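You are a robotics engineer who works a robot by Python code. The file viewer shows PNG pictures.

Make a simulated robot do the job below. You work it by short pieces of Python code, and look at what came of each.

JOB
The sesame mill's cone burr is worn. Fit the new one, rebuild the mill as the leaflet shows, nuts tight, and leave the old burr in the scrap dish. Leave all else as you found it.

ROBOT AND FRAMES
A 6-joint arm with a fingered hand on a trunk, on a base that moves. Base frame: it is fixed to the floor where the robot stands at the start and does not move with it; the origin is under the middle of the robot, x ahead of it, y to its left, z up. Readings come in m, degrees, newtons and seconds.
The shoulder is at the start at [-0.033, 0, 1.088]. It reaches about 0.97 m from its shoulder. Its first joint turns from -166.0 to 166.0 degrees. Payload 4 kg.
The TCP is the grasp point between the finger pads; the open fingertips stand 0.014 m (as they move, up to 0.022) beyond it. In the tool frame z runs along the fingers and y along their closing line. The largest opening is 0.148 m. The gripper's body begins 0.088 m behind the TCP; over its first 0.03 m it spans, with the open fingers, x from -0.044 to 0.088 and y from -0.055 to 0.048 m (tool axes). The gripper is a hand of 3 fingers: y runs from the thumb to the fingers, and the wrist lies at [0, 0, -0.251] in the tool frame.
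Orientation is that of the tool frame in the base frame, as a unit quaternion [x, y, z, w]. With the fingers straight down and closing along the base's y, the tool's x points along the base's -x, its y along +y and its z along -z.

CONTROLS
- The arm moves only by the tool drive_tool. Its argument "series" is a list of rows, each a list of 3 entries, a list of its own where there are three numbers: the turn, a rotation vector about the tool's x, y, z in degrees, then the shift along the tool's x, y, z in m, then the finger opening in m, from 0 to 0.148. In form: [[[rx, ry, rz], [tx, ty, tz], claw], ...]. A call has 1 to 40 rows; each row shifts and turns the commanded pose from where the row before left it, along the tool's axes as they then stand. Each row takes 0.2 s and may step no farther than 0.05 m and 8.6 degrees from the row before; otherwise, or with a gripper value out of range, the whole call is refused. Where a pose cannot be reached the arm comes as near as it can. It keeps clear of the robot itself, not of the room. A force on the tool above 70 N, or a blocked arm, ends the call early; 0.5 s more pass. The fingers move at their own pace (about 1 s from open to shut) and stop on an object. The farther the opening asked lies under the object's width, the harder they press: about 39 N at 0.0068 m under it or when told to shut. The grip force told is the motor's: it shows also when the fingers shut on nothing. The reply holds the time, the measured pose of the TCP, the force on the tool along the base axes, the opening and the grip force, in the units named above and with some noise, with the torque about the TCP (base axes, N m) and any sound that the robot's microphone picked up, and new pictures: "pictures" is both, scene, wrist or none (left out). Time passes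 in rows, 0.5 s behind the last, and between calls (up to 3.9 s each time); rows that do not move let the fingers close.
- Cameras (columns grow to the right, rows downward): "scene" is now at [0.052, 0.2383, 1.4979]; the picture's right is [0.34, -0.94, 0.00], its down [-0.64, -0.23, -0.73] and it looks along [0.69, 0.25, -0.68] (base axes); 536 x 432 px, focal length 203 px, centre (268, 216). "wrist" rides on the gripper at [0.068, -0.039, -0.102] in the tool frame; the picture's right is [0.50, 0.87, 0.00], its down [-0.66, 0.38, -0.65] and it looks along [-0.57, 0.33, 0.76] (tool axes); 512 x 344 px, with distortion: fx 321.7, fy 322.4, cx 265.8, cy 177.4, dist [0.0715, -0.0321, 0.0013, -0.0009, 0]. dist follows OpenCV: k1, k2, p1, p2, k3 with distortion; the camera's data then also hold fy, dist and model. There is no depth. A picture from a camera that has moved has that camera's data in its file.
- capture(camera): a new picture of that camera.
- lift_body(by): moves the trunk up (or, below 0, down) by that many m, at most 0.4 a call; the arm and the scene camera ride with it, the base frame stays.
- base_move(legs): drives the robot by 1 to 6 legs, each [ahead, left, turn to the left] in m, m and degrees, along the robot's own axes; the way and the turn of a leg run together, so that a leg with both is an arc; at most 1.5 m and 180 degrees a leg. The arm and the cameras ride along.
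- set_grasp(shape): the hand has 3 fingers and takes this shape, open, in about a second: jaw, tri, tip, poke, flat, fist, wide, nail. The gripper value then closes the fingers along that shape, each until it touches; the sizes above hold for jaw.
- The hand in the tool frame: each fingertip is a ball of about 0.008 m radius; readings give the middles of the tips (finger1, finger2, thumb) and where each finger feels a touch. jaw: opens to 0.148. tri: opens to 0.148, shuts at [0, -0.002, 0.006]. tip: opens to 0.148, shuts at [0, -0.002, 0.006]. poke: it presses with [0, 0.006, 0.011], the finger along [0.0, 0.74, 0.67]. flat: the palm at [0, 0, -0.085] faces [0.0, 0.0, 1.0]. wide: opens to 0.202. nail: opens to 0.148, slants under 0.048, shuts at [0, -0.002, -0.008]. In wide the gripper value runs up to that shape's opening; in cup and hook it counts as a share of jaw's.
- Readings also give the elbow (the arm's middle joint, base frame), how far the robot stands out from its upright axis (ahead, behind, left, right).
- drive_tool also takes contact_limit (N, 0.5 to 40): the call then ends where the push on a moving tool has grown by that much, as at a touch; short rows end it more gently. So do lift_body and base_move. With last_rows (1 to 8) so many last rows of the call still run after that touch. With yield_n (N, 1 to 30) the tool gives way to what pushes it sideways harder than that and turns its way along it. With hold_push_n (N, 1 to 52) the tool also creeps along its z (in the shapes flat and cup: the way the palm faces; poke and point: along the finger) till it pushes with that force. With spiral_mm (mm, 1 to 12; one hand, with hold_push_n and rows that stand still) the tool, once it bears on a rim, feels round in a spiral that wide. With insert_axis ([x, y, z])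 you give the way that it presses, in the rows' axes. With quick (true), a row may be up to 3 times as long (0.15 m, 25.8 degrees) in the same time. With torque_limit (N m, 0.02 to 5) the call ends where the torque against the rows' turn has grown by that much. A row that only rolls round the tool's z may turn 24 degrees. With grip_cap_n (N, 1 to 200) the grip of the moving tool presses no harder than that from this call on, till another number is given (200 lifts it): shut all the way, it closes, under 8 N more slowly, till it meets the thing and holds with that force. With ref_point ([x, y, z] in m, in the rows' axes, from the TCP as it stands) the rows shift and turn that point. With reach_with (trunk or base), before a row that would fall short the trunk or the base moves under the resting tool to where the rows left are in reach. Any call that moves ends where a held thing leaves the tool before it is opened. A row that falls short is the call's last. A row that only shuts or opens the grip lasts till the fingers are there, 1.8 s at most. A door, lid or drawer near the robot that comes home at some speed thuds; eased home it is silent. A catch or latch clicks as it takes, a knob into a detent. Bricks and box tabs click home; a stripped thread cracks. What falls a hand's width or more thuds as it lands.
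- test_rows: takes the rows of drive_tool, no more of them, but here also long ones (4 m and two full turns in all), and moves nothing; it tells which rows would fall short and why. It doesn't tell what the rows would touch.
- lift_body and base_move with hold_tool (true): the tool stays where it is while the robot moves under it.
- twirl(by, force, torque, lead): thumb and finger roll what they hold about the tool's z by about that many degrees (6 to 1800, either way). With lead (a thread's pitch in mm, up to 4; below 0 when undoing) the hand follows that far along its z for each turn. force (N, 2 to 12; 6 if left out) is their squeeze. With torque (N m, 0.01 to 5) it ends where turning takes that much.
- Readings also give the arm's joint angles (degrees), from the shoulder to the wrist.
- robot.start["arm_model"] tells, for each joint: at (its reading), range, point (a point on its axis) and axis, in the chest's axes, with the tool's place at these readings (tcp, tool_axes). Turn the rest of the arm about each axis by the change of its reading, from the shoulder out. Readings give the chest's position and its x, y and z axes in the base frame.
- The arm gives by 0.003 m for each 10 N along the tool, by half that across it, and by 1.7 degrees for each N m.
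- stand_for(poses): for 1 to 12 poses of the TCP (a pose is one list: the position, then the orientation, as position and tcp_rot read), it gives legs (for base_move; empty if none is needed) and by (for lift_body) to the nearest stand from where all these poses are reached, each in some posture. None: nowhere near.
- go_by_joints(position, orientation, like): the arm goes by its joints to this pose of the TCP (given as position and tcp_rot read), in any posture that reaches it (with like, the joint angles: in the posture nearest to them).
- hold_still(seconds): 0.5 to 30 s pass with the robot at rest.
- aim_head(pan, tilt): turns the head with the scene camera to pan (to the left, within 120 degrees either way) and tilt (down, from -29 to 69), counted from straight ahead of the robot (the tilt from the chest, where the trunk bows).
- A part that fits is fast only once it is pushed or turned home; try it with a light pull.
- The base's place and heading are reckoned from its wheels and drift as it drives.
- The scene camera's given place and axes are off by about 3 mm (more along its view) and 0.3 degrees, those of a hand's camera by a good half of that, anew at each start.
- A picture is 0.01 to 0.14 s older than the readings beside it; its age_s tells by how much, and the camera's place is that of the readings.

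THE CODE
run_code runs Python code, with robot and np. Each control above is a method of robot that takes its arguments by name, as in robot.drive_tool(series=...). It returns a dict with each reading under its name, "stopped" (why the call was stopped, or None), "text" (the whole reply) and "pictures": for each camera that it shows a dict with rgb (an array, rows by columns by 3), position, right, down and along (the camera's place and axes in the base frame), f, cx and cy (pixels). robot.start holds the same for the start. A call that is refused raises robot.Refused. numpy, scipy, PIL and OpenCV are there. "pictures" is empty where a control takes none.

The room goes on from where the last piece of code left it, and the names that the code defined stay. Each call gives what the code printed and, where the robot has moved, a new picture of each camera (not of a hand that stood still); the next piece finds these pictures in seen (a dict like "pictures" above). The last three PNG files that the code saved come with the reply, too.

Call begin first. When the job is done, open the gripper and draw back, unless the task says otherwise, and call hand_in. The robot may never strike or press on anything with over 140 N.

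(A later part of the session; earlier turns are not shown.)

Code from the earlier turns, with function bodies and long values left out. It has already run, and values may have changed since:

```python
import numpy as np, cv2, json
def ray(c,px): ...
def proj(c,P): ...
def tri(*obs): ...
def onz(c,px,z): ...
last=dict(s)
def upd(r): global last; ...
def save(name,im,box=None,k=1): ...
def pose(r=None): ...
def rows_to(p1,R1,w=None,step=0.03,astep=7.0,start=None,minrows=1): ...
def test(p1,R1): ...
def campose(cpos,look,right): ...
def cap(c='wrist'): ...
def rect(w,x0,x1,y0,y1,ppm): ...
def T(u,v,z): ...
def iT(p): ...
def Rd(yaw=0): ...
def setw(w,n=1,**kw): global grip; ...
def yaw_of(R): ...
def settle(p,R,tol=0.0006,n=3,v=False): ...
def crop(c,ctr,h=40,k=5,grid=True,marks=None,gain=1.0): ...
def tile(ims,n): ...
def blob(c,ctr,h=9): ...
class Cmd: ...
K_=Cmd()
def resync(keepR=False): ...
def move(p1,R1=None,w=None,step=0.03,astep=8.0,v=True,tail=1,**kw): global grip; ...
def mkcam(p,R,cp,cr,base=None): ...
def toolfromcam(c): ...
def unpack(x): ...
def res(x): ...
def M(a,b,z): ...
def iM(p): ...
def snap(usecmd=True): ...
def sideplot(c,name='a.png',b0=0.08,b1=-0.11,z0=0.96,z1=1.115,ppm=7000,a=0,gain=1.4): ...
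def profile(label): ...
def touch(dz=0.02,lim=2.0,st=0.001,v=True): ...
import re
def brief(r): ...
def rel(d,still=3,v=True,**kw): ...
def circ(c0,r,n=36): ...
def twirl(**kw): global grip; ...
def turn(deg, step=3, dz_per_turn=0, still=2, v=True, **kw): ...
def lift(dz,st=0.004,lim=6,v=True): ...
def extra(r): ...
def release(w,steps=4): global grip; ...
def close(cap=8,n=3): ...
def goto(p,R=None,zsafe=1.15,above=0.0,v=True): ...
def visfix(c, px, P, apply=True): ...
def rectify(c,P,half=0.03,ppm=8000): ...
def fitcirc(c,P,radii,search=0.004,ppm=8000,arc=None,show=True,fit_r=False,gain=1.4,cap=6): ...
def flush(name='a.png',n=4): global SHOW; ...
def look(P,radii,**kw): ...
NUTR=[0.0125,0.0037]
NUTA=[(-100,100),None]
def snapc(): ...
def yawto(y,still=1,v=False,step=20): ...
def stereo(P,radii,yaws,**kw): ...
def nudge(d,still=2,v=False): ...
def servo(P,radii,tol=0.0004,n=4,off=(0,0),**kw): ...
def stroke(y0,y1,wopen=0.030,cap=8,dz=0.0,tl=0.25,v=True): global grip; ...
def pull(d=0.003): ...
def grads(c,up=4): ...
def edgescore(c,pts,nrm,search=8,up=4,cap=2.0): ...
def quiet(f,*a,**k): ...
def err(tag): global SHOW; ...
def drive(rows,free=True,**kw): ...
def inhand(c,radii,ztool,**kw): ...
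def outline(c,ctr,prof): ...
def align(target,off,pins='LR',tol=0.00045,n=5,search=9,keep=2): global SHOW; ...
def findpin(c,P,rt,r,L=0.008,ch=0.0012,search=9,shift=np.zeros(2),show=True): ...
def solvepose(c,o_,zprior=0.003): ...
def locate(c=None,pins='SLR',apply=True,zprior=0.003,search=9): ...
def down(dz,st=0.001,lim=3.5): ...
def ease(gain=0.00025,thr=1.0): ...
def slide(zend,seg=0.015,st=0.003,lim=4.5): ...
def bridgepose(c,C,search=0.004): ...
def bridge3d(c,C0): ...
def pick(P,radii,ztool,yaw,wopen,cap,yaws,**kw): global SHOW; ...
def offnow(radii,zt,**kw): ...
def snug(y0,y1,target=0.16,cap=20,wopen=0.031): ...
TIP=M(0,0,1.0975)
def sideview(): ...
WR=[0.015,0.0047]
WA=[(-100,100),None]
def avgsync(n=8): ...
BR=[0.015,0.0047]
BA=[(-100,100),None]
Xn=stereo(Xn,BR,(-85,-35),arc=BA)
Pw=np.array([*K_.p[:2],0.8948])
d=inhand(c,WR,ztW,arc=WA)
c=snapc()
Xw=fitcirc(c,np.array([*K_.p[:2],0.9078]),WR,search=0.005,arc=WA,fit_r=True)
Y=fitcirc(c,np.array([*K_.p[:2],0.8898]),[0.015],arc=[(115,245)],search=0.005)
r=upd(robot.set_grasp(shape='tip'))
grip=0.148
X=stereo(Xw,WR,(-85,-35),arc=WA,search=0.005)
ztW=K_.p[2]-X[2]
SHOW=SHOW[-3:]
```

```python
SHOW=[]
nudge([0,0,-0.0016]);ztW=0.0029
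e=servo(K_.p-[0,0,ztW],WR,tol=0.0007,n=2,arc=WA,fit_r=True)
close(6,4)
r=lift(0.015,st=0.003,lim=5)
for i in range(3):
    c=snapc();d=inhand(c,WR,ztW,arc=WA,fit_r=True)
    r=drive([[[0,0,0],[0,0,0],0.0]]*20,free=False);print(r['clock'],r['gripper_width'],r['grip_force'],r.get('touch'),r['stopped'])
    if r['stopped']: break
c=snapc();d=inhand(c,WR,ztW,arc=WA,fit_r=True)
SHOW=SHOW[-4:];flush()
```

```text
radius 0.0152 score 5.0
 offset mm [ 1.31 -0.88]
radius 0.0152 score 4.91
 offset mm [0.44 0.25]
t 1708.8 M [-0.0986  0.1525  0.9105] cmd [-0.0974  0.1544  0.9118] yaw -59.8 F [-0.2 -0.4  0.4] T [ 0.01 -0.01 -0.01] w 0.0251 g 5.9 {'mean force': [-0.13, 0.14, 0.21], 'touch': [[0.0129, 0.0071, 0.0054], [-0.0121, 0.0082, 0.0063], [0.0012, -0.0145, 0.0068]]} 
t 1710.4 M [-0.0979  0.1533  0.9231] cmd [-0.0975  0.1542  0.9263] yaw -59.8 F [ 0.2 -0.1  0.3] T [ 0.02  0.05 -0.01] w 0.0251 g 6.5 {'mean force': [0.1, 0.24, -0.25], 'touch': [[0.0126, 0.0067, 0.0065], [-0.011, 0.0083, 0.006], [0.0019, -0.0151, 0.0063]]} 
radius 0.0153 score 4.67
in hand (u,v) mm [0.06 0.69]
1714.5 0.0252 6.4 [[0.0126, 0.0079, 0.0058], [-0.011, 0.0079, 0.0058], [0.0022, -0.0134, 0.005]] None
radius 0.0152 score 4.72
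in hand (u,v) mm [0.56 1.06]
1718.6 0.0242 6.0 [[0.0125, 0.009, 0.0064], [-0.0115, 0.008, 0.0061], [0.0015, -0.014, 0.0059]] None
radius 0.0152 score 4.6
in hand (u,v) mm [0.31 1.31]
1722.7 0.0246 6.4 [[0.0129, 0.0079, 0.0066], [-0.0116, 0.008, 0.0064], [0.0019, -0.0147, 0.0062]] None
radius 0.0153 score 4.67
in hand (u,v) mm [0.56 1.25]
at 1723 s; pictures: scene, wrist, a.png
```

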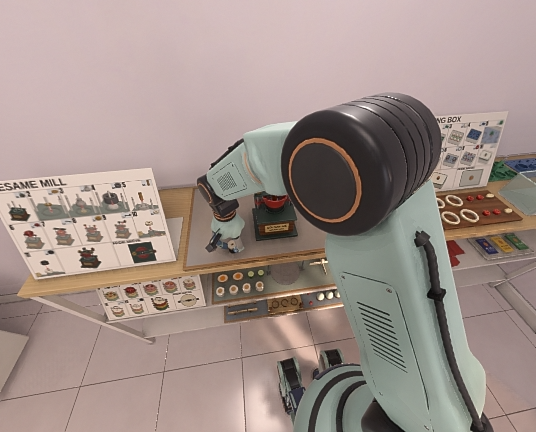

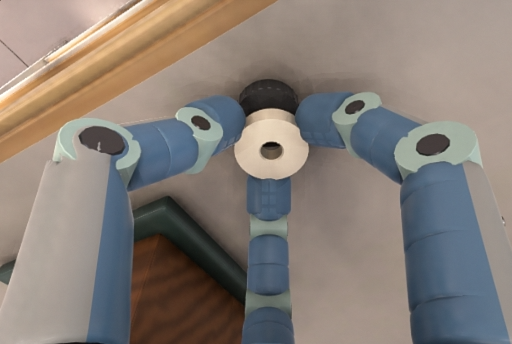

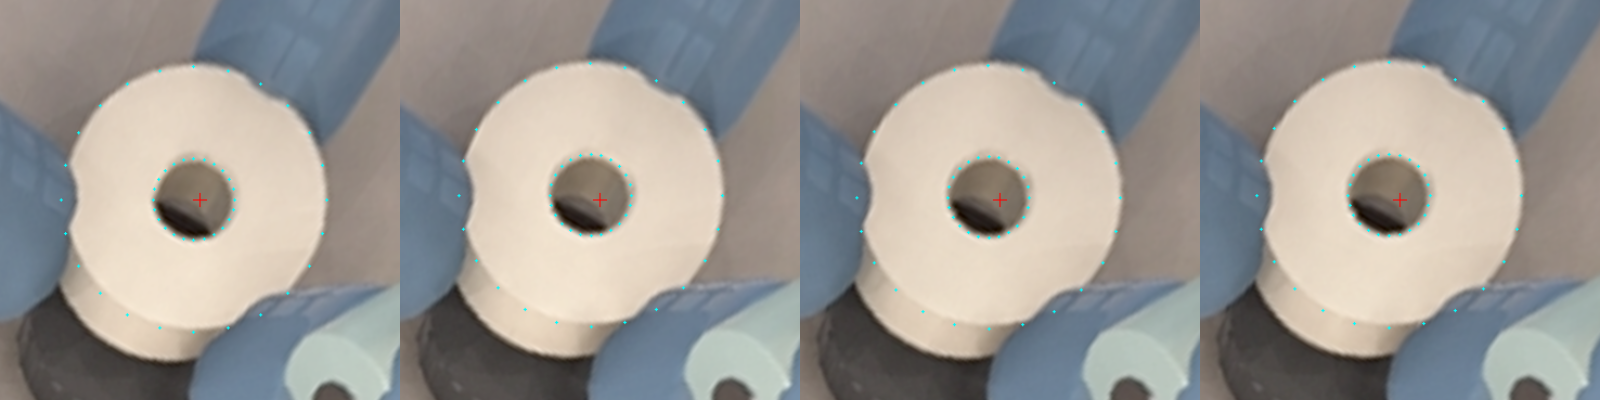

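```python
def held(r,w=0.022):
    assert not r['stopped'] and r['gripper_width']>w,(r['stopped'],r['gripper_width'])
ztW=0.0024
held(move([*K_.p[:2],1.0],step=0.01));held(move([*K_.p[:2],1.145],step=0.012))
held(move(M(0,-0.0013,1.145),step=0.01,tail=2))
held(move(M(0,-0.0013,1.138),step=0.004,tail=3))
SHOW=[]
c=snapc();dW=inhand(c,WR,ztW,arc=WA,fit_r=True);dW[2]=0
x=locate(c,pins='S',apply=False)
save('b.png',cv2.resize(c['rgb'],None,fx=2,fy=2));flush()
```

```text
t 1724.7 M [-0.0993  0.1555  0.9993] cmd [-0.0977  0.1544  0.9999] yaw -59.8 F [ 0.1 -0.3 -0.3] T [-0.   -0.01 -0.03] w 0.0246 g 6.1 {'touch': [[0.0132, 0.008, 0.0068], [-0.0104, 0.0076, 0.0058], [0.0023, -0.0145, 0.007]]} 
t 1727.7 M [-0.0974  0.1537  1.1459] cmd [-0.0977  0.1543  1.1451] yaw -59.8 F [ 0.5  0.7 -0.5] T [-0.02 -0.03  0.  ] w 0.0241 g 6.3 {'touch': [[0.012, 0.0077, 0.0062], [-0.0126, 0.0086, 0.0059], [0.0017, -0.014, 0.0059]]} 
t 1732.0 M [ 0.0001 -0.0039  1.1443] cmd [ 0.     -0.0016  1.1449] yaw -59.8 F [-0.9  0.8 -0.3] T [-0.03  0.03  0.01] w 0.0248 g 5.6 {'mean force': [0.41, -0.34, -0.07], 'touch': [[0.0126, 0.008, 0.0059], [-0.0116, 0.0092, 0.0056], [0.0017, -0.014, 0.0059]]} 
t 1733.1 M [-0.002  -0.0023  1.1392] cmd [-0.0002 -0.0014  1.1381] yaw -59.8 F [-0.3 -0.7 -0.1] T [ 0.02  0.   -0.04] w 0.0244 g 6.1 {'mean force': [0.02, 0.13, 0.0], 'touch': [[0.0127, 0.008, 0.0054], [-0.0117, 0.0094, 0.0059], [0.0012, -0.0141, 0.0052]]} 
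radius 0.0152 score 4.39
in hand (u,v) mm [0.44 1.31]
 hand at [-0.0002 -0.0029  1.1381] off mm [-0.1 -1.5  0. ] yaw -0.00 [('S', 1.9)] res 0.0
at 1733 s; pictures: scene, wrist, b.png, a.png
```

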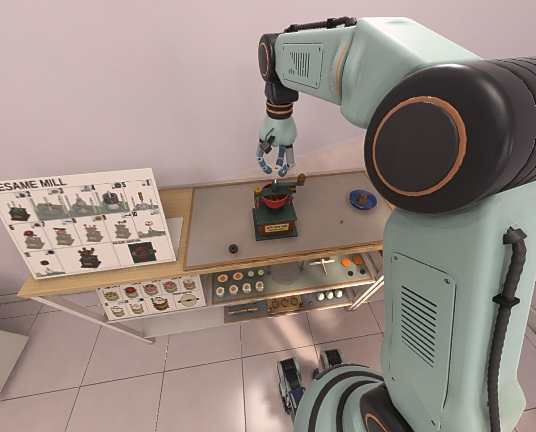

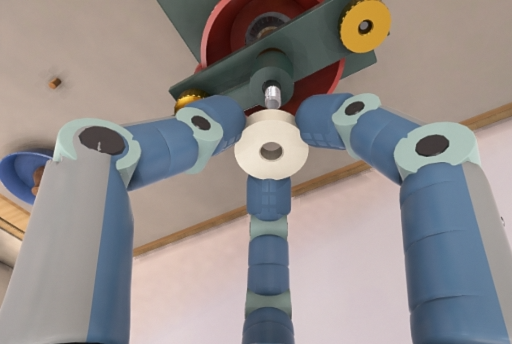

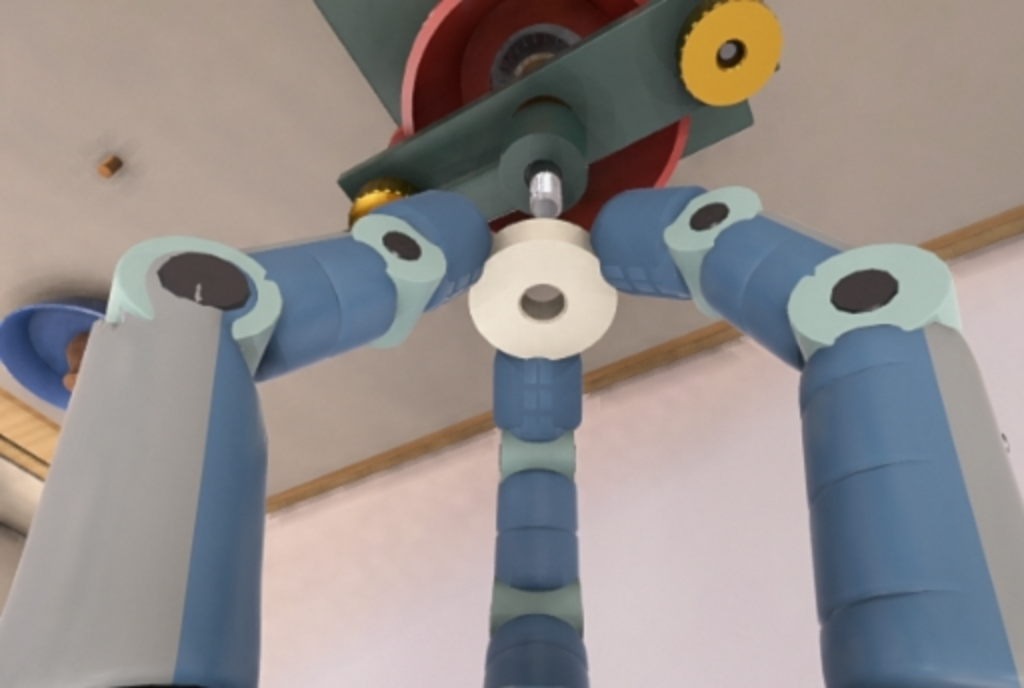

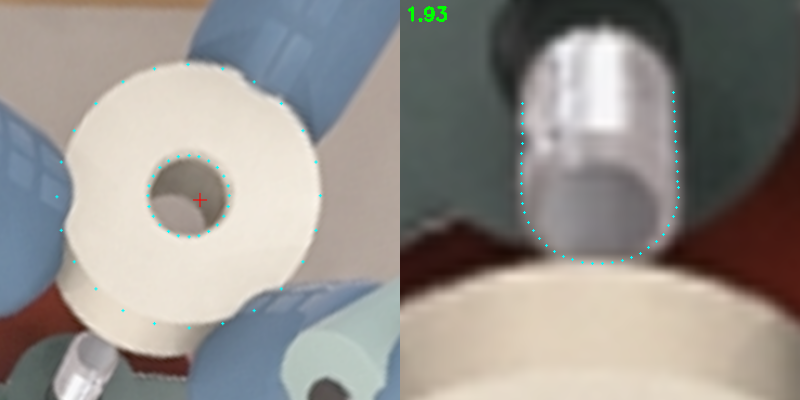

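```python
nudge([0,0.0012,0.003])
dW=offnow(WR,ztW,arc=WA)
e=align(TIP,dW,pins='S',tol=0.0005,n=4)
sp=down(K_.p[2]-1.113,st=0.003,lim=2.5)
if not sp: sp=down(0.011,st=0.001,lim=1.8)
c=snapc();save('b.png',cv2.resize(c['rgb'],None,fx=2,fy=2))
```

```text
in hand (u,v) mm [0.44 1.25]
 hand at [-0.0002 -0.0026  1.1412] off mm [-0.  -2.4  0.1] yaw -0.00 [('S', 2.3)] res 0.0 
  part off the pin mm [ 0.2  -1.37]
 hand at [-0.0006 -0.0018  1.1412] off mm [-0.3 -2.7  0. ] yaw -0.00 [('S', 2.2)] res 0.0 
  part off the pin mm [-0.26 -0.55]
 hand at [-0.     -0.0006  1.1412] off mm [ 0.1 -1.9  0. ] yaw -0.00 [('S', 2.3)] res 0.0 
  part off the pin mm [0.38 0.65]
 hand at [-0.0001 -0.0007  1.1412] off mm [ 0.4 -1.5  0.1] yaw -0.00 [('S', 2.0)] res 0.0 
  part off the pin mm [0.33 0.57]
t 1738.9 M [-0.0013 -0.001   1.1137] cmd [-0.0002 -0.0007  1.1141] yaw -59.8 F [-0.3 -0.3 -0.6] T [-0.05  0.02  0.03] w 0.0247 g 5.9 {'mean force': [0.2, 0.23, -0.27], 'touch': [[0.013, 0.0077, 0.006], [-0.0114, 0.0094, 0.0066], [0.0015, -0.0142, 0.0064]]} 
t 1742.1 M [-0.0013 -0.0004  1.1032] cmd [-0.0002 -0.0007  1.1031] yaw -59.8 F [ 0.2  0.  -0.3] T [-0.01  0.03  0.03] w 0.0247 g 5.7 {'mean force': [-0.39, -0.21, -0.3], 'touch': [[0.0135, 0.0077, 0.0062], [-0.0109, 0.0093, 0.0061], [0.0023, -0.0142, 0.0054]]}
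at 1742 s; pictures: scene, wrist, b.png
```

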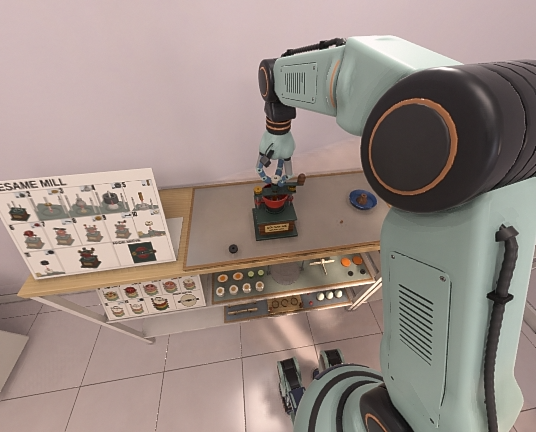

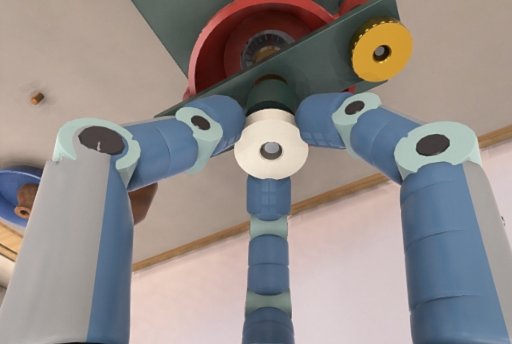

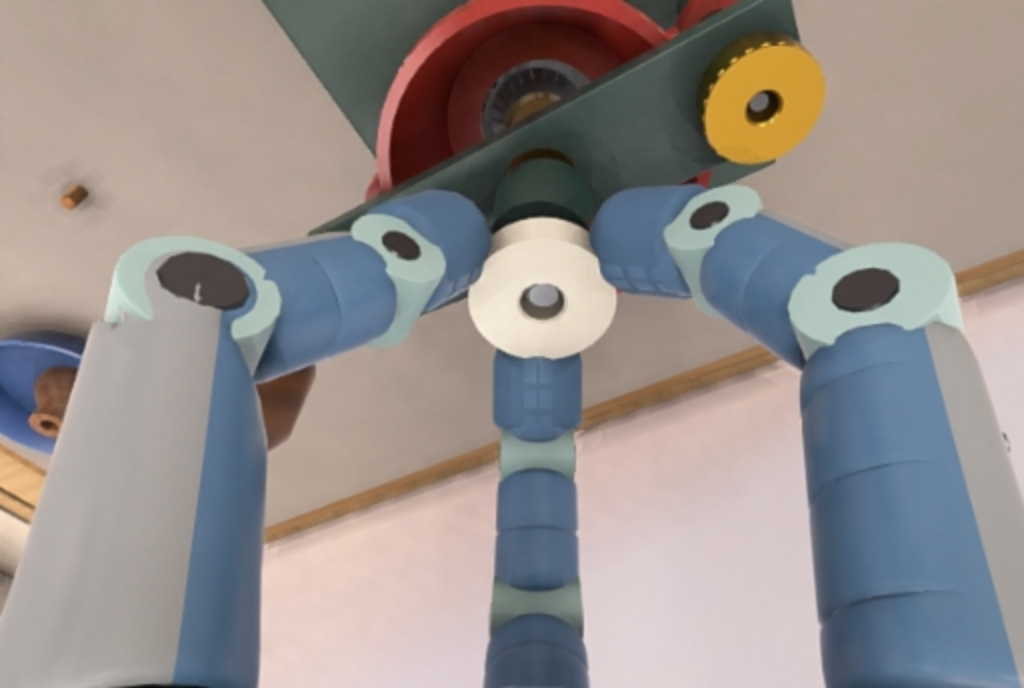

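```python
sp=down(0.010,st=0.002,lim=2.5)
if not sp: ease();sp=down(0.005,st=0.001,lim=1.8)
if K_.p[2]<1.0925:
    release(0.042)
    lift(0.016,st=0.004,lim=4)
    lift(0.025,st=0.008,lim=4)
c=snapc();SHOW=[]
X=fitcirc(c,M(0,0,1.087),[0.015],arc=[(-100,100)],fit_r=True);print(iM(X));flush()
```

```text
t 1744.3 M [ 0.0003 -0.0017  1.092 ] cmd [-0.0001 -0.0008  1.093 ] yaw -59.8 F [ 0.7 -0.2  0.5] T [ 0.01 -0.   -0.01] w 0.0246 g 5.6 {'mean force': [-0.5, -0.1, -0.04], 'touch': [[0.0138, 0.0078, 0.0059], [-0.0107, 0.0083, 0.0056], [0.0013, -0.0133, 0.007]]} 
t 1746.8 M [ 0.0006 -0.0006  1.0885] cmd [-0.0001 -0.0008  1.0884] yaw -59.8 F [-0.3 -0.9 -0.1] T [0.01 0.01 0.  ] w 0.0263 g 6.2 {'mean force': [-0.13, -0.23, 1.03], 'touch': [[0.0126, 0.0076, 0.0049], [-0.0128, 0.0081, 0.0057], [0.0021, -0.0128, 0.0048]]} 
   STOPPED: stopped in row 5: the force on the tool changed by as much as was aske {}
t 1748.8 M [ 0.0007 -0.0006  1.0882] cmd [-0.0001 -0.0008  1.0884] yaw -59.8 F [-0.1 -0.4 -0.7] T [-0.    0.02 -0.02] w 0.0408 g 0.1 {'mean force': [-0.07, 0.06, 0.28]} 
t 1750.2 M [ 0.0002 -0.0007  1.1036] cmd [-0.0001 -0.0008  1.1043] yaw -59.8 F [-0.   0.9 -0.3] T [ 0.01 -0.01  0.  ] w 0.0407 g 0.1 {'mean force': [0.01, 0.14, -0.16]} 
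t 1751.8 M [-0.0002  0.0003  1.1275] cmd [-0.0001 -0.0006  1.1291] yaw -59.8 F [ 1.1  0.1 -0.1] T [ 0.02  0.   -0.02] w 0.0407 g 0.1 {'mean force': [-0.34, -0.06, 0.26]} 
radius 0.0151 score 2.61
[0.0011 0.0005 1.087 ]
at 1752 s; pictures: scene, wrist, a.png
```

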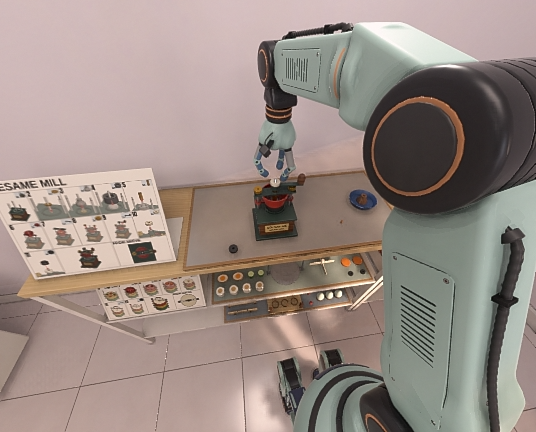

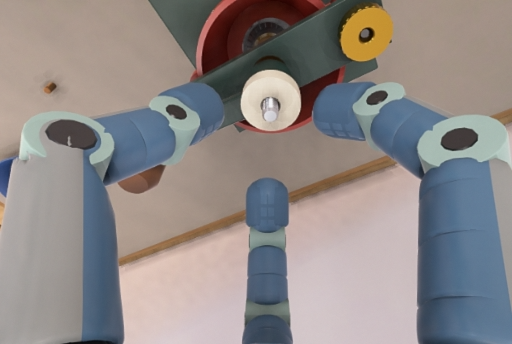

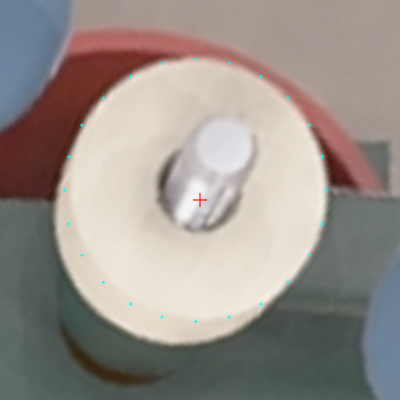

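```python
SHOW=[]
move(M(0,0,1.143),tail=3)
c=snapc();x=locate(c,pins='S',apply=False)
XL=fitcirc(c,M(0,0.0541,1.0638),NUTR,arc=NUTA);XW=fitcirc(c,M(0,0,1.087),[0.015],arc=[(-100,100)])
print('left nut',iM(XL+x[:3]),'washer',iM(XW+x[:3]))
LM_L=XL+x[:3];LM_W=XW+x[:3]
move([*K_.p[:2],1.15],v=False)
goto(Xn+[0,0,0.02],Rd(-60),zsafe=1.15)
avgsync(5)
X=stereo(Xn,BR,(-85,-35),arc=BA,search=0.006);yawto(-60);print(iT(X))
move(X+[0,0,0.008],step=0.003,tail=2,contact_limit=2.5)
e=servo(X,BR,tol=0.0007,n=3,arc=BA,fit_r=True)
SHOW=SHOW[:3]+SHOW[-1:];flush()
```

```text
t 1752.7 M [0.0005 0.0016 1.1414] cmd [0.     0.0001 1.1429] yaw -59.8 F [0.7 0.4 0.3] T [ 0.05  0.02 -0.01] w 0.0407 g 0.0 {'mean force': [-0.05, 0.07, 0.32]} 
 hand at [0.0009 0.0003 1.1429] off mm [0.8 0.1 0. ] yaw 0.00 [('S', 1.4)] res 0.0 
left nut [0.0004 0.0534 1.0638] washer [ 0.0008 -0.0002  1.087 ]
t 1757.4 M [-0.0975  0.1542  0.9172] cmd [-0.0983  0.154   0.9187] yaw -60.2 F [-0.6  1.3 -0.9] T [ 0.01 -0.03  0.03] w 0.0407 g 0.0 {'mean force': [0.66, 0.44, -0.49]} 
sync: dp [ 0.7  0.2 -2.3] dR [-0.02 -0.22 -0.14]
seen at [-0.0995  0.1548  0.8995] res [0.0001, 0.0001] rel. to tool [-0.002   0.0007 -0.0168]
[0.555  0.3963 0.8995]
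t 1763.0 M [-0.1     0.1553  0.911 ] cmd [-0.0996  0.1549  0.9081] yaw -59.9 F [-0.8  0.5 -1. ] T [-0.03 -0.   -0.01] w 0.0407 g 0.1 {'mean force': [-0.08, -0.01, 0.34]} 
radius 0.0149 score 2.85
 offset mm [ 0.13 -0.83]
radius 0.015 score 2.83
 offset mm [0.38 0.25]
at 1764 s; pictures: scene, wrist, a.png
```

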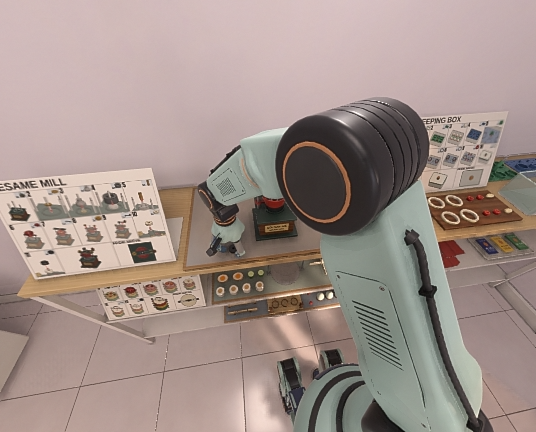

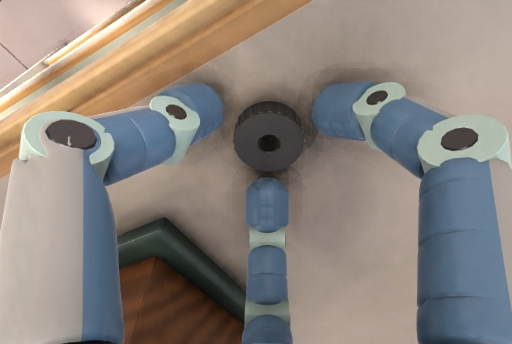

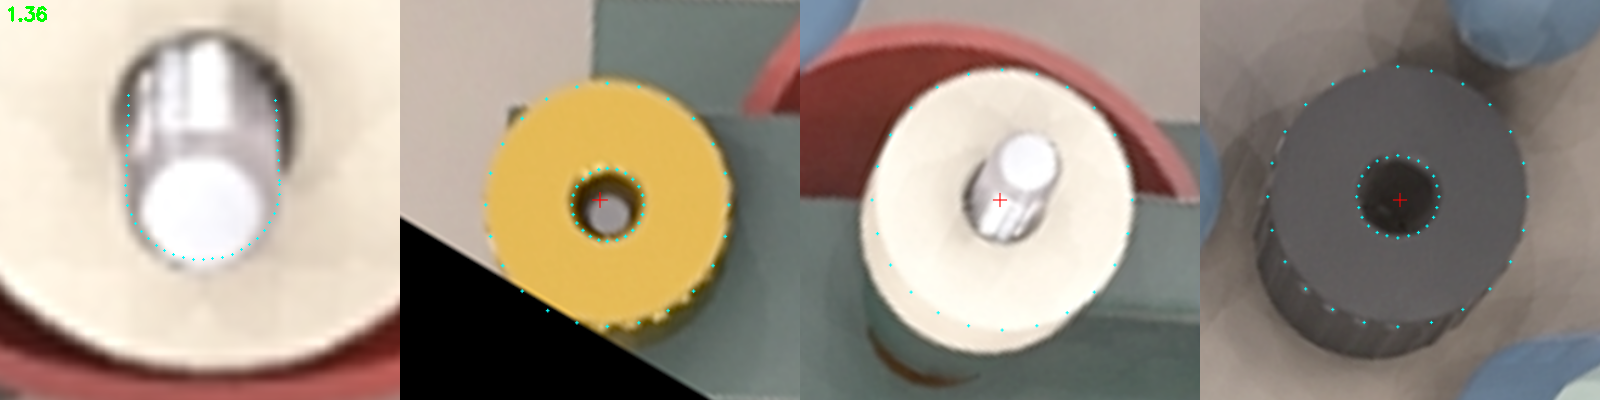

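```python
SHOW=[]
sp=down(0.010,st=0.001,lim=1.8)
zt_=K_.p[2]-X[2];print('zt',zt_)
e=servo(np.array([*K_.p[:2],X[2]]),BR,tol=0.0012,n=1,arc=BA,fit_r=True)
```

```text
t 1766.7 M [-0.0999  0.1548  0.9029] cmd [-0.0995  0.1542  0.9031] yaw -59.9 F [ 0.9 -0.4  0.4] T [-0.    0.06 -0.01] w 0.042 g 0.1 {'mean force': [0.26, 0.07, 0.31]} 
   STOPPED: stopped in row 9: the force on the tool changed by as much as was aske {}
zt 0.0035743180532704644
radius 0.015 score 2.74
 offset mm [ 1.69 -0.56]
at 1767 s; pictures: scene, wrist
```

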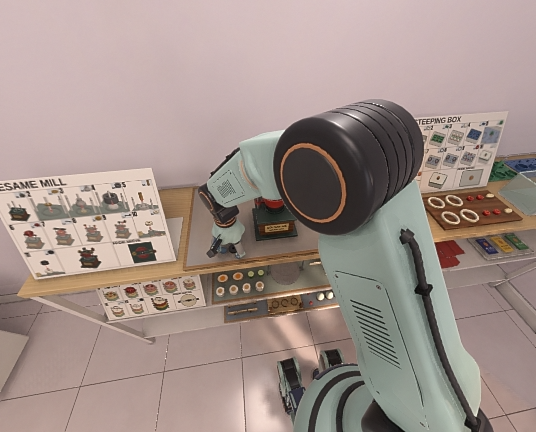

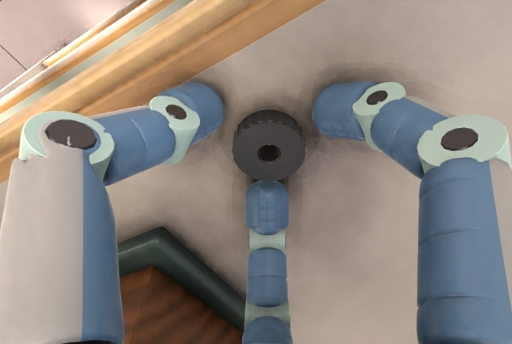

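```python
SHOW=[]
nudge([0.0012,-0.0004,-0.0004]);ztB=0.0032
e=servo(K_.p-[0,0,ztB],BR,tol=0.0009,n=2,arc=BA,fit_r=True)
close(6,4)
r=lift(0.015,st=0.003,lim=5)
for i in range(3):
    c=snapc();d=inhand(c,BR,ztB,arc=BA,fit_r=True)
    r=drive([[[0,0,0],[0,0,0],0.0]]*20,free=False);print(r['clock'],r['gripper_width'],r['grip_force'],r.get('touch'),r['stopped'])
    if r['stopped']: break
c=snapc();d=inhand(c,BR,ztB,arc=BA,fit_r=True)
SHOW=SHOW[-4:];flush()
```

```text
radius 0.015 score 2.73
 offset mm [ 0.62 -0.19]
t 1768.6 M [-0.099   0.1547  0.9028] cmd [-0.0983  0.1538  0.9027] yaw -59.9 F [ 1.  -0.7  2.1] T [-0.06  0.02  0.  ] w 0.0246 g 5.8 {'mean force': [-0.4, -0.82, 3.1], 'touch': [[0.0136, 0.007, 0.006], [-0.0124, 0.007, 0.0087], [-0.0003, -0.0173, 0.008]]} 
t 1770.2 M [-0.0994  0.1527  0.9177] cmd [-0.0984  0.1537  0.9177] yaw -59.9 F [-0.6  0.5 -0.2] T [ 0.03  0.02 -0.01] w 0.0246 g 5.8 {'mean force': [-0.22, -0.11, -0.08], 'touch': [[0.0123, 0.0067, 0.0062], [-0.0129, 0.0049, 0.0057], [-0.0003, -0.015, 0.0057]]} 
radius 0.015 score 2.91
in hand (u,v) mm [-0.63  0.56]
1774.3 0.0252 5.9 [[0.0128, 0.0072, 0.006], [-0.0121, 0.0059, 0.0058], [-0.0003, -0.0155, 0.0056]] None
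radius 0.015 score 2.9
in hand (u,v) mm [-0.69  0.81]
1778.4 0.025 6.4 [[0.013, 0.0078, 0.0062], [-0.0112, 0.0055, 0.0059], [-0.0005, -0.0156, 0.0056]] None
radius 0.0151 score 2.96
in hand (u,v) mm [-0.94  1.06]
1782.5 0.0265 5.5 [[0.0134, 0.0078, 0.0055], [-0.0132, 0.0067, 0.006], [0.0001, -0.015, 0.0061]] None
radius 0.0151 score 2.93
in hand (u,v) mm [-0.38  0.63]
at 1783 s; pictures: scene, wrist, a.png
```

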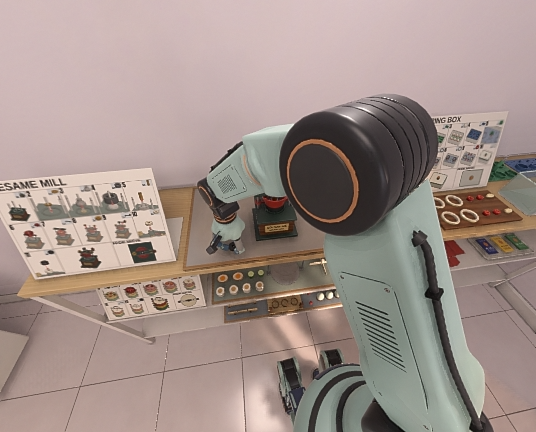

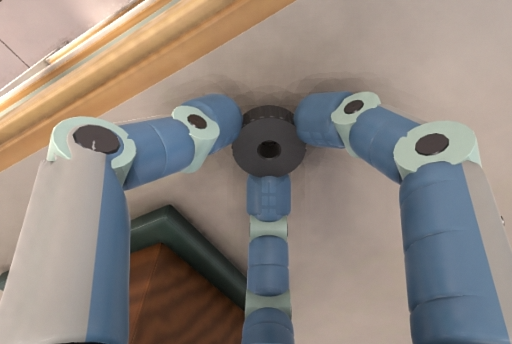

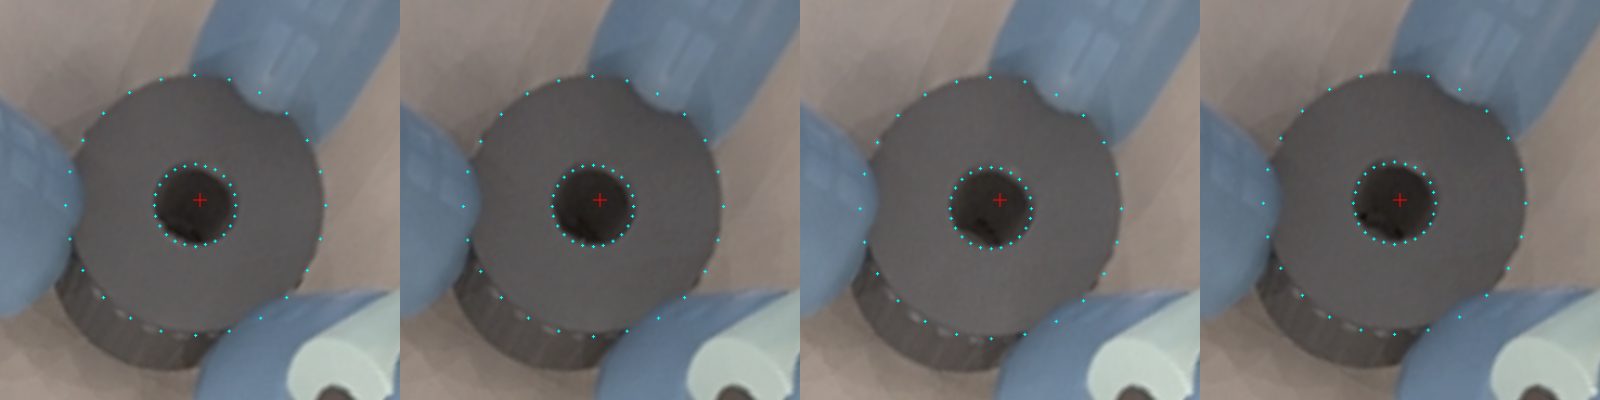

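```python
held(move([*K_.p[:2],1.0],step=0.01,v=False));held(move([*K_.p[:2],1.148],step=0.012,v=False))
held(move(M(0.0005,-0.0007,1.148),step=0.01,tail=2))
held(move(M(0.0005,-0.0007,1.143),step=0.003,tail=3))
SHOW=[]
c=snapc();dB=inhand(c,BR,ztB,arc=BA,fit_r=True);dB[2]=0
x=locate(c,pins='S',apply=False)
XL=fitcirc(c,M(0,0.0541,1.0638),NUTR,arc=NUTA);print('by left nut, hand at',iM(K_.p+LM_L-XL))
flush()
```

```text
t 1792.5 M [0.     0.     1.1486] cmd [ 0.0005 -0.0006  1.1481] yaw -59.9 F [-0.3  0.7  0.4] T [0.02 0.02 0.  ] w 0.0266 g 3.9 {'mean force': [0.16, -0.23, -0.15], 'touch': [[0.0128, 0.0062, 0.0049], [-0.0117, 0.0059, 0.005], [0.0001, -0.0157, 0.0061]]} 
t 1794.0 M [ 0.0004 -0.0034  1.1448] cmd [ 0.0005 -0.0009  1.1432] yaw -59.9 F [-0.  -0.4 -0.7] T [-0.01  0.   -0.03] w 0.0268 g 6.3 {'mean force': [0.08, -0.05, -0.2], 'touch': [[0.013, 0.0068, 0.005], [-0.0122, 0.0064, 0.0058], [-0.0006, -0.0145, 0.0056]]} 
radius 0.0151 score 3.52
in hand (u,v) mm [-0.81  0.44]
 hand at [ 0.0007 -0.0032  1.1432] off mm [ 0.1 -2.2  0.1] yaw 0.00 [('S', 1.3)] res 0.0 
by left nut, hand at [ 0.0011 -0.0032  1.1432]
at 1794 s; pictures: scene, wrist, a.png
```

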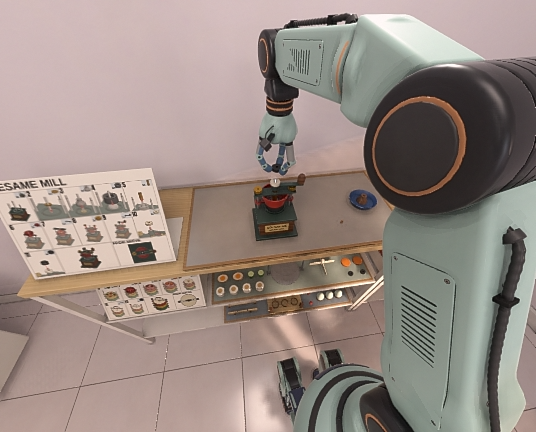

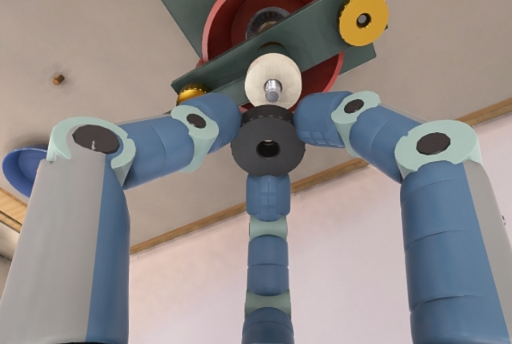

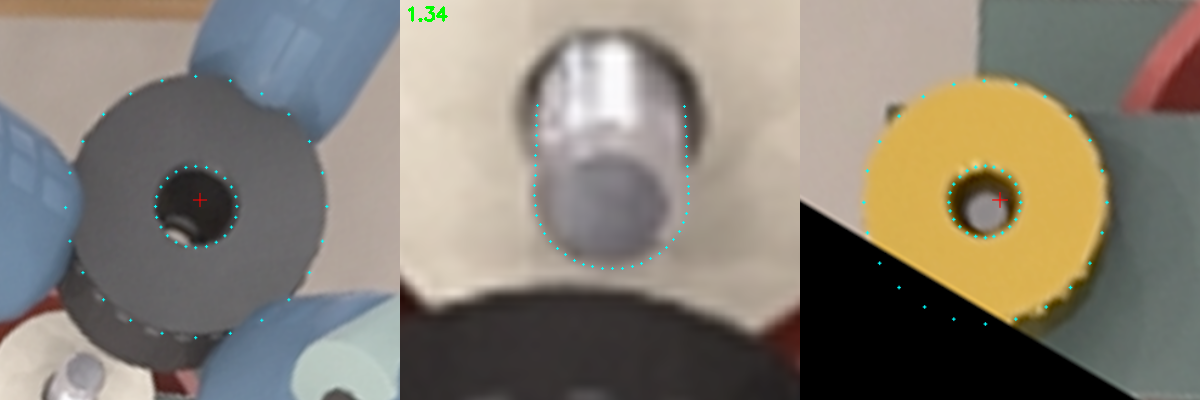

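```python
e=align(TIP,dB,pins='S',tol=0.0005,n=4)
SHOW=[]
c=snapc();XL=fitcirc(c,M(0,0.0541,1.0638),NUTR,arc=NUTA);print('by left nut, hand at',iM(K_.p+LM_L-XL))
sp=down(K_.p[2]-1.119,st=0.003,lim=2.5)
for i in range(3):
    c=snapc();dB=inhand(c,BR,ztB,arc=BA);dB[2]=0
    XL=fitcirc(c,M(0,0.0541,1.0638),NUTR,arc=NUTA);e=iT(K_.p+LM_L-XL+dB-TIP)[:2]-[0.0003,0];print('nut off',e*1000)
    if np.linalg.norm(e)<0.0006 or i==2: break
    nudge(-0.75*e)
sp=down(0.013,st=0.001,lim=1.8)
SHOW=[];c=snapc();d=inhand(c,BR,ztB,arc=BA,fit_r=True);flush()
```

```text
hand at [ 0.0007 -0.0032  1.1432] off mm [ 0.1 -2.2  0.1] yaw 0.00 [('S', 1.4)] res 0.0 
  part off the pin mm [-0.25 -2.74]
 hand at [0.0011 0.0001 1.1432] off mm [ 0.4 -1.1  0. ] yaw 0.00 [('S', 1.5)] res 0.0 
  part off the pin mm [0.28 0.55]
 hand at [ 0.0005 -0.0011  1.1432] off mm [-0.  -1.9  0. ] yaw 0.00 [('S', 1.4)] res 0.0 
  part off the pin mm [-0.38 -0.65]
 hand at [ 0.0009 -0.0008  1.1432] off mm [ 0.2 -2.1  0.1] yaw 0.00 [('S', 1.2)] res 0.0 
  part off the pin mm [ 0.09 -0.37]
by left nut, hand at [ 0.0011 -0.001   1.1433]
t 1799.0 M [-0.0011  0.0013  1.1193] cmd [ 0.0008 -0.0007  1.1192] yaw -59.9 F [-1.1 -0.6  0.3] T [-0.01  0.01  0.  ] w 0.0265 g 5.8 {'mean force': [0.0, 0.23, -0.28], 'touch': [[0.013, 0.0058, 0.0065], [-0.0119, 0.007, 0.0055], [-0.0001, -0.0165, 0.0061]]} 
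in hand (u,v) mm [-1.13  0.31]
nut off [-1.0747  0.4869]
in hand (u,v) mm [-1.31  0.19]
nut off [-0.1437  0.1217]
t 1803.4 M [ 0.001  -0.0008  1.1092] cmd [ 0.0016 -0.001   1.1088] yaw -59.9 F [ 0.1  1.9 -1.8] T [ 0.03 -0.02 -0.02] w 0.0264 g 6.3 {'mean force': [-0.29, 1.96, -1.08], 'touch': [[0.0124, 0.0056, 0.0057], [-0.0125, 0.0056, 0.0059], [-0.0005, -0.0161, 0.0065]]} 
   STOPPED: stopped in row 13: the force on the tool changed by as much as was ask {}
radius 0.0151 score 3.4
in hand (u,v) mm [-1.69  0.81]
at 1803 s; pictures: scene, wrist, a.png
```

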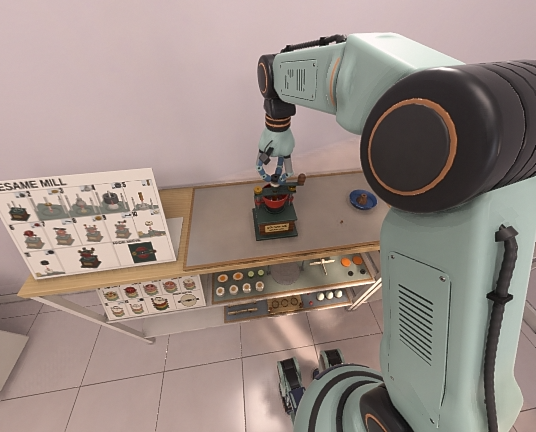

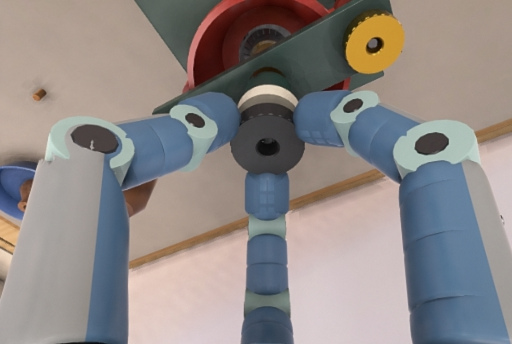

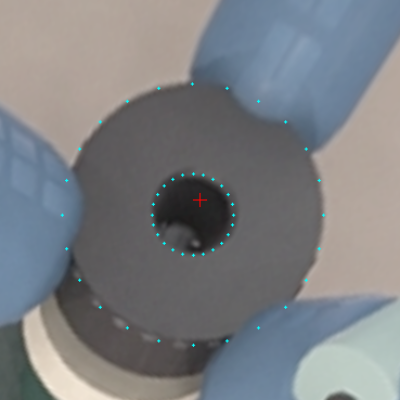

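```python
ease();ease();brief(last)
for i in range(3):
    r=turn(-55,step=8,dz_per_turn=0.00125,still=3,torque_limit=0.15)
    if r['stopped']: break
    ease()
SHOW=[];c=snapc();d=inhand(c,BR,ztB,arc=BA,fit_r=True);flush()
```

```text
t 1804.1 M [ 0.001  -0.0006  1.109 ] cmd [ 0.0017 -0.0005  1.1088] yaw -59.9 F [-1.1  1.3 -1.3] T [ 0.02  0.04 -0.01] w 0.0267 g 6.0 {'mean force': [-0.48, 0.82, -0.68], 'touch': [[0.0136, 0.0061, 0.0055], [-0.012, 0.0065, 0.0067], [-0.0001, -0.0161, 0.0061]]} 
t 1806.2 M [ 0.0009 -0.0007  1.1091] cmd [ 0.0017 -0.0005  1.1086] yaw -115.0 F [-1.1 -2.2 -2.1] T [-0.05  0.02  0.04] w 0.0268 g 6.0 {'mean force': [0.62, -2.03, -2.0], 'touch': [[0.0119, 0.0057, 0.0053], [-0.0129, 0.0061, 0.0064], [-0.0014, -0.0156, 0.0064]]} 
t 1809.0 M [-0.0007 -0.0006  1.1077] cmd [ 0.0017 -0.001   1.1084] yaw -169.8 F [-1.8 -0.5 -2.1] T [ 0.01 -0.    0.02] w 0.0261 g 6.0 {'mean force': [-0.82, -1.31, -2.73], 'touch': [[0.0115, 0.0059, 0.0051], [-0.0127, 0.0058, 0.006], [-0.0009, -0.0161, 0.0057]]} 
t 1811.9 M [-0.0002  0.0005  1.1095] cmd [ 0.0014 -0.0013  1.1082] yaw 135.0 F [-3.1  1.2 -4.4] T [0.01 0.08 0.  ] w 0.0267 g 6.3 {'mean force': [-3.32, -0.92, -3.77], 'touch': [[0.0123, 0.006, 0.005], [-0.0143, 0.0057, 0.0064], [-0.0006, -0.0154, 0.0072]]} 
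radius 0.0148 score 3.76
in hand (u,v) mm [0.75 0.81]
at 1813 s; pictures: scene, wrist, a.png
```

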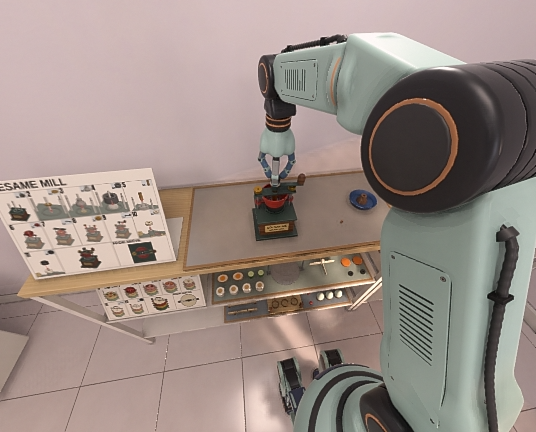

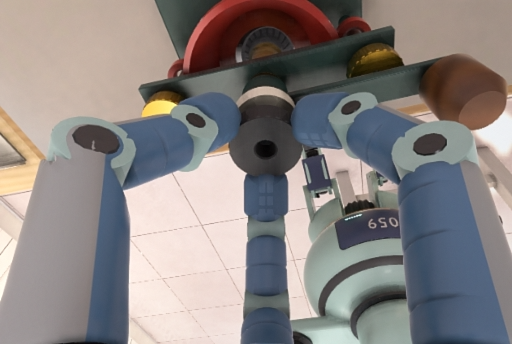

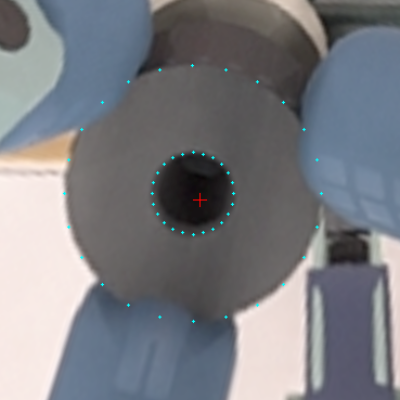

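```python
release(0.038)
print(re.search(r"joints allow.*",last['text']).group(0))
YC=-225.0
def swing(y,step=20):
    global YC
    turn(y-YC,step=step,still=2,v=False);YC=y
nudge([0,0,-0.002])
SHOW=[]
obs_=[]
for y in (-225,-135,-45,45):
    swing(y);c=snapc();X_=fitcirc(c,K_.p-[0,0,0.002],BR,arc=BA,fit_r=True);obs_.append((c,proj(c,X_)[0]));print(y,iT(X_-K_.p)*1000)
X,e=tri(*obs_);print(iM(X),e,iT(X-K_.p)*1000)
print(re.search(r"joints allow.*",last['text']).group(0));brief(last)
flush()
```

```text
t 1814.4 M [-0.0001  0.0004  1.1097] cmd [ 0.0005 -0.0013  1.1082] yaw 135.0 F [-0.  -0.4 -0.2] T [0.   0.   0.03] w 0.0368 g 0.0 {'mean force': [-0.2, -0.2, -0.23]} 
joints allow a turn about the tool's z of: [20.0, -310.0]
radius 0.0148 score 4.22
-225 [ 0.375  0.375 -2.   ]
radius 0.0152 score 3.04
-135 [ 1.3125  2.25   -2.    ]
radius 0.0151 score 3.49
-45 [-1.3125  1.1875 -2.    ]
radius 0.015 score 3.2
45 [-0.3125  0.1875 -2.    ]
[ 0.0006 -0.0004  1.1028] [0.0007, 0.001, 0.0003, 0.0003] [ 0.0904  0.9219 -3.4481]
joints allow a turn about the tool's z of: [290.0, -40.0]
t 1820.3 M [0.0002 0.0009 1.1064] cmd [ 0.0005 -0.0013  1.1062] yaw 45.0 F [-0.3 -0.4  0.1] T [-0.01 -0.01 -0.01] w 0.0368 g 0.0 {'mean force': [0.22, -0.27, 0.01]}
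at 1820 s; pictures: scene, wrist, a.png
```

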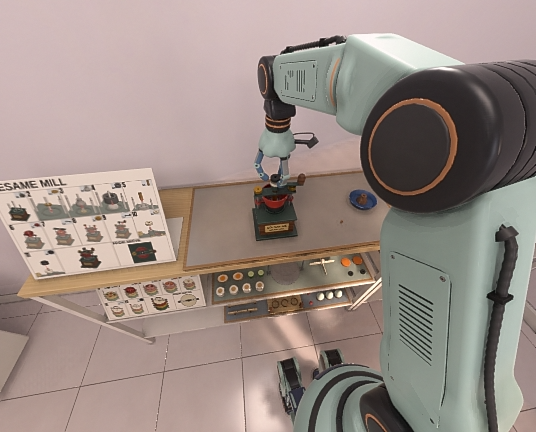

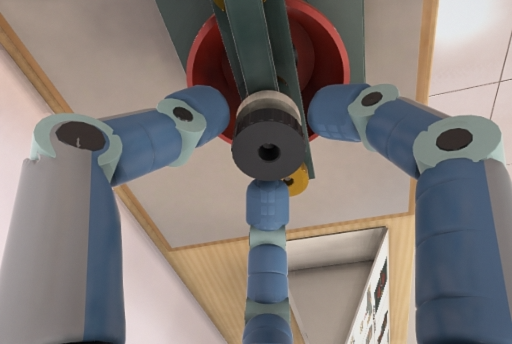

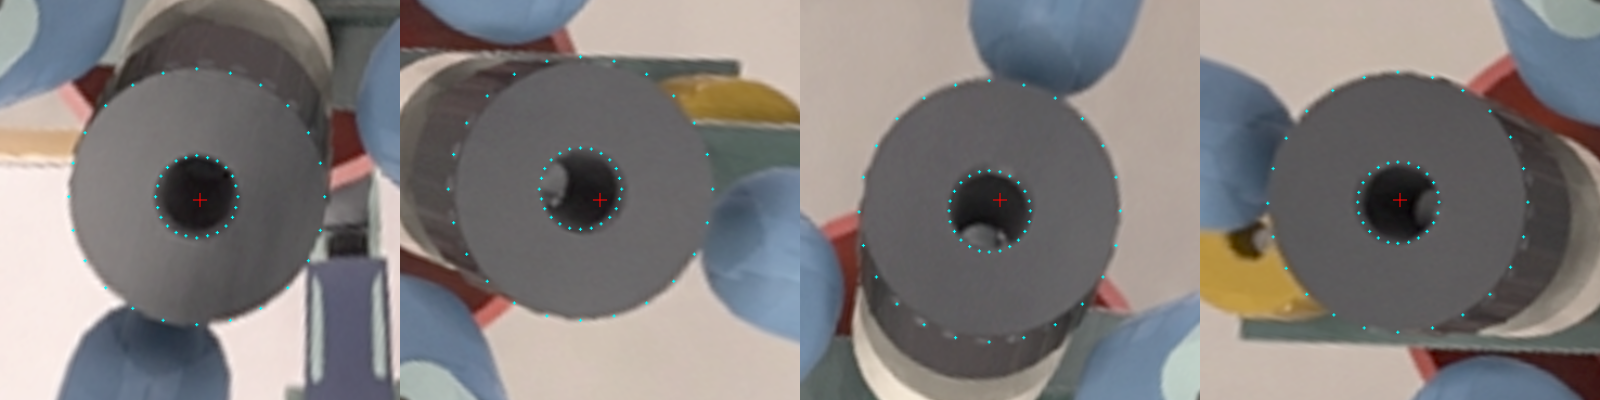

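```python
nudge([0,0.0007,-0.0008])
TOT=165.0
def bstroke(y0=50,y1=-220,cap=7,tl=0.13,seg=90):
    global YC,TOT
    swing(y0);setw(0.0,3,grip_cap_n=cap,free=False);stopped=False
    while YC>y1+1:
        d=min(seg,YC-y1);ya=yaw_of(K_.R)
        r=turn(-d,step=12,dz_per_turn=0.00125,still=3,v=False,torque_limit=tl)
        done=(ya-yaw_of(K_.R)+90)%360-90;YC-=done;TOT+=done
        F=iT(r.get('mean force',r['contact_force']))
        print('  tot %.0f yaw %.0f z %.4f'%(TOT,YC,K_.p[2]),'F',F.round(1),'Tz',r['ft_torque'][2],'w',r['gripper_width'],'touch z',[t and t[2] for t in r.get('touch',[])],(r['stopped'] or '')[:60],{k:v for k,v in extra(r).items() if k not in('mean force','touch')} or '')
        if r['stopped']: stopped=True;break
        if np.linalg.norm(F[:2])>2: nudge(np.clip(F[:2]*0.0002,-0.0008,0.0008))
    r=setw(0.038,3,free=False)
    return stopped
for k in range(4):
    if bstroke(): break
SHOW=[];obs_=[]
for y in (-200,-110,-20):
    swing(y);c=snapc();X_=fitcirc(c,K_.p-[0,0,0.003],BR,arc=BA);obs_.append((c,proj(c,X_)[0]))
X,e=tri(*obs_);print(iM(X),e,iT(X-K_.p)*1000);flush()
```

```text
tot 255 yaw -40 z 1.1051 F [-1.  -2.6  0.1] Tz 0.04 w 0.0246 touch z [0.0059, 0.006, 0.0056]  
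  tot 345 yaw -130 z 1.1048 F [-0.5  2.1 -0.1] Tz 0.06 w 0.0255 touch z [0.0061, 0.006, 0.0053]  
  tot 435 yaw -220 z 1.1045 F [-0.4  3.2  0. ] Tz 0.02 w 0.0254 touch z [0.0053, 0.0051, 0.0064]  
  tot 525 yaw -40 z 1.1042 F [ 3.4 -0.2  2. ] Tz 0.02 w 0.0254 touch z [0.0047, 0.0066, 0.0062]  
  tot 615 yaw -130 z 1.1039 F [-0.4 -2.1  1.5] Tz 0.04 w 0.026 touch z [0.005, 0.0067, 0.0051]  
  tot 705 yaw -220 z 1.1036 F [-1.2 -1.2 -0.3] Tz 0.05 w 0.0258 touch z [0.006, 0.0059, 0.006]  
  tot 795 yaw -40 z 1.1032 F [ 0.3 -0.1  0.3] Tz 0.04 w 0.0245 touch z [0.0057, 0.0057, 0.0059]  
  tot 885 yaw -130 z 1.1029 F [ 0.6 -0.  -0.3] Tz 0.05 w 0.0238 touch z [0.006, 0.0063, 0.0064]  
  tot 975 yaw -220 z 1.1026 F [-0.2 -0.1 -0.2] Tz -0.02 w 0.0241 touch z [0.0055, 0.006, 0.0061]  
  tot 1065 yaw -40 z 1.1023 F [-0.6  0.  -0.3] Tz 0.02 w 0.0251 touch z [0.006, 0.0051, 0.0061]  
  tot 1155 yaw -130 z 1.1020 F [ 0.4  1.6 -0.4] Tz 0.02 w 0.0265 touch z [0.0056, 0.0063, 0.005]  
  tot 1245 yaw -220 z 1.1017 F [-0.6 -0.5 -3.7] Tz 0.0 w 0.0256 touch z [0.0057, 0.0065, 0.0057]  
[ 0.0009 -0.0006  1.0974] [0.0004, 0.0005, 0.0003] [ 0.1064 -0.0487 -4.32  ]
at 1882 s; pictures: scene, wrist, a.png
```

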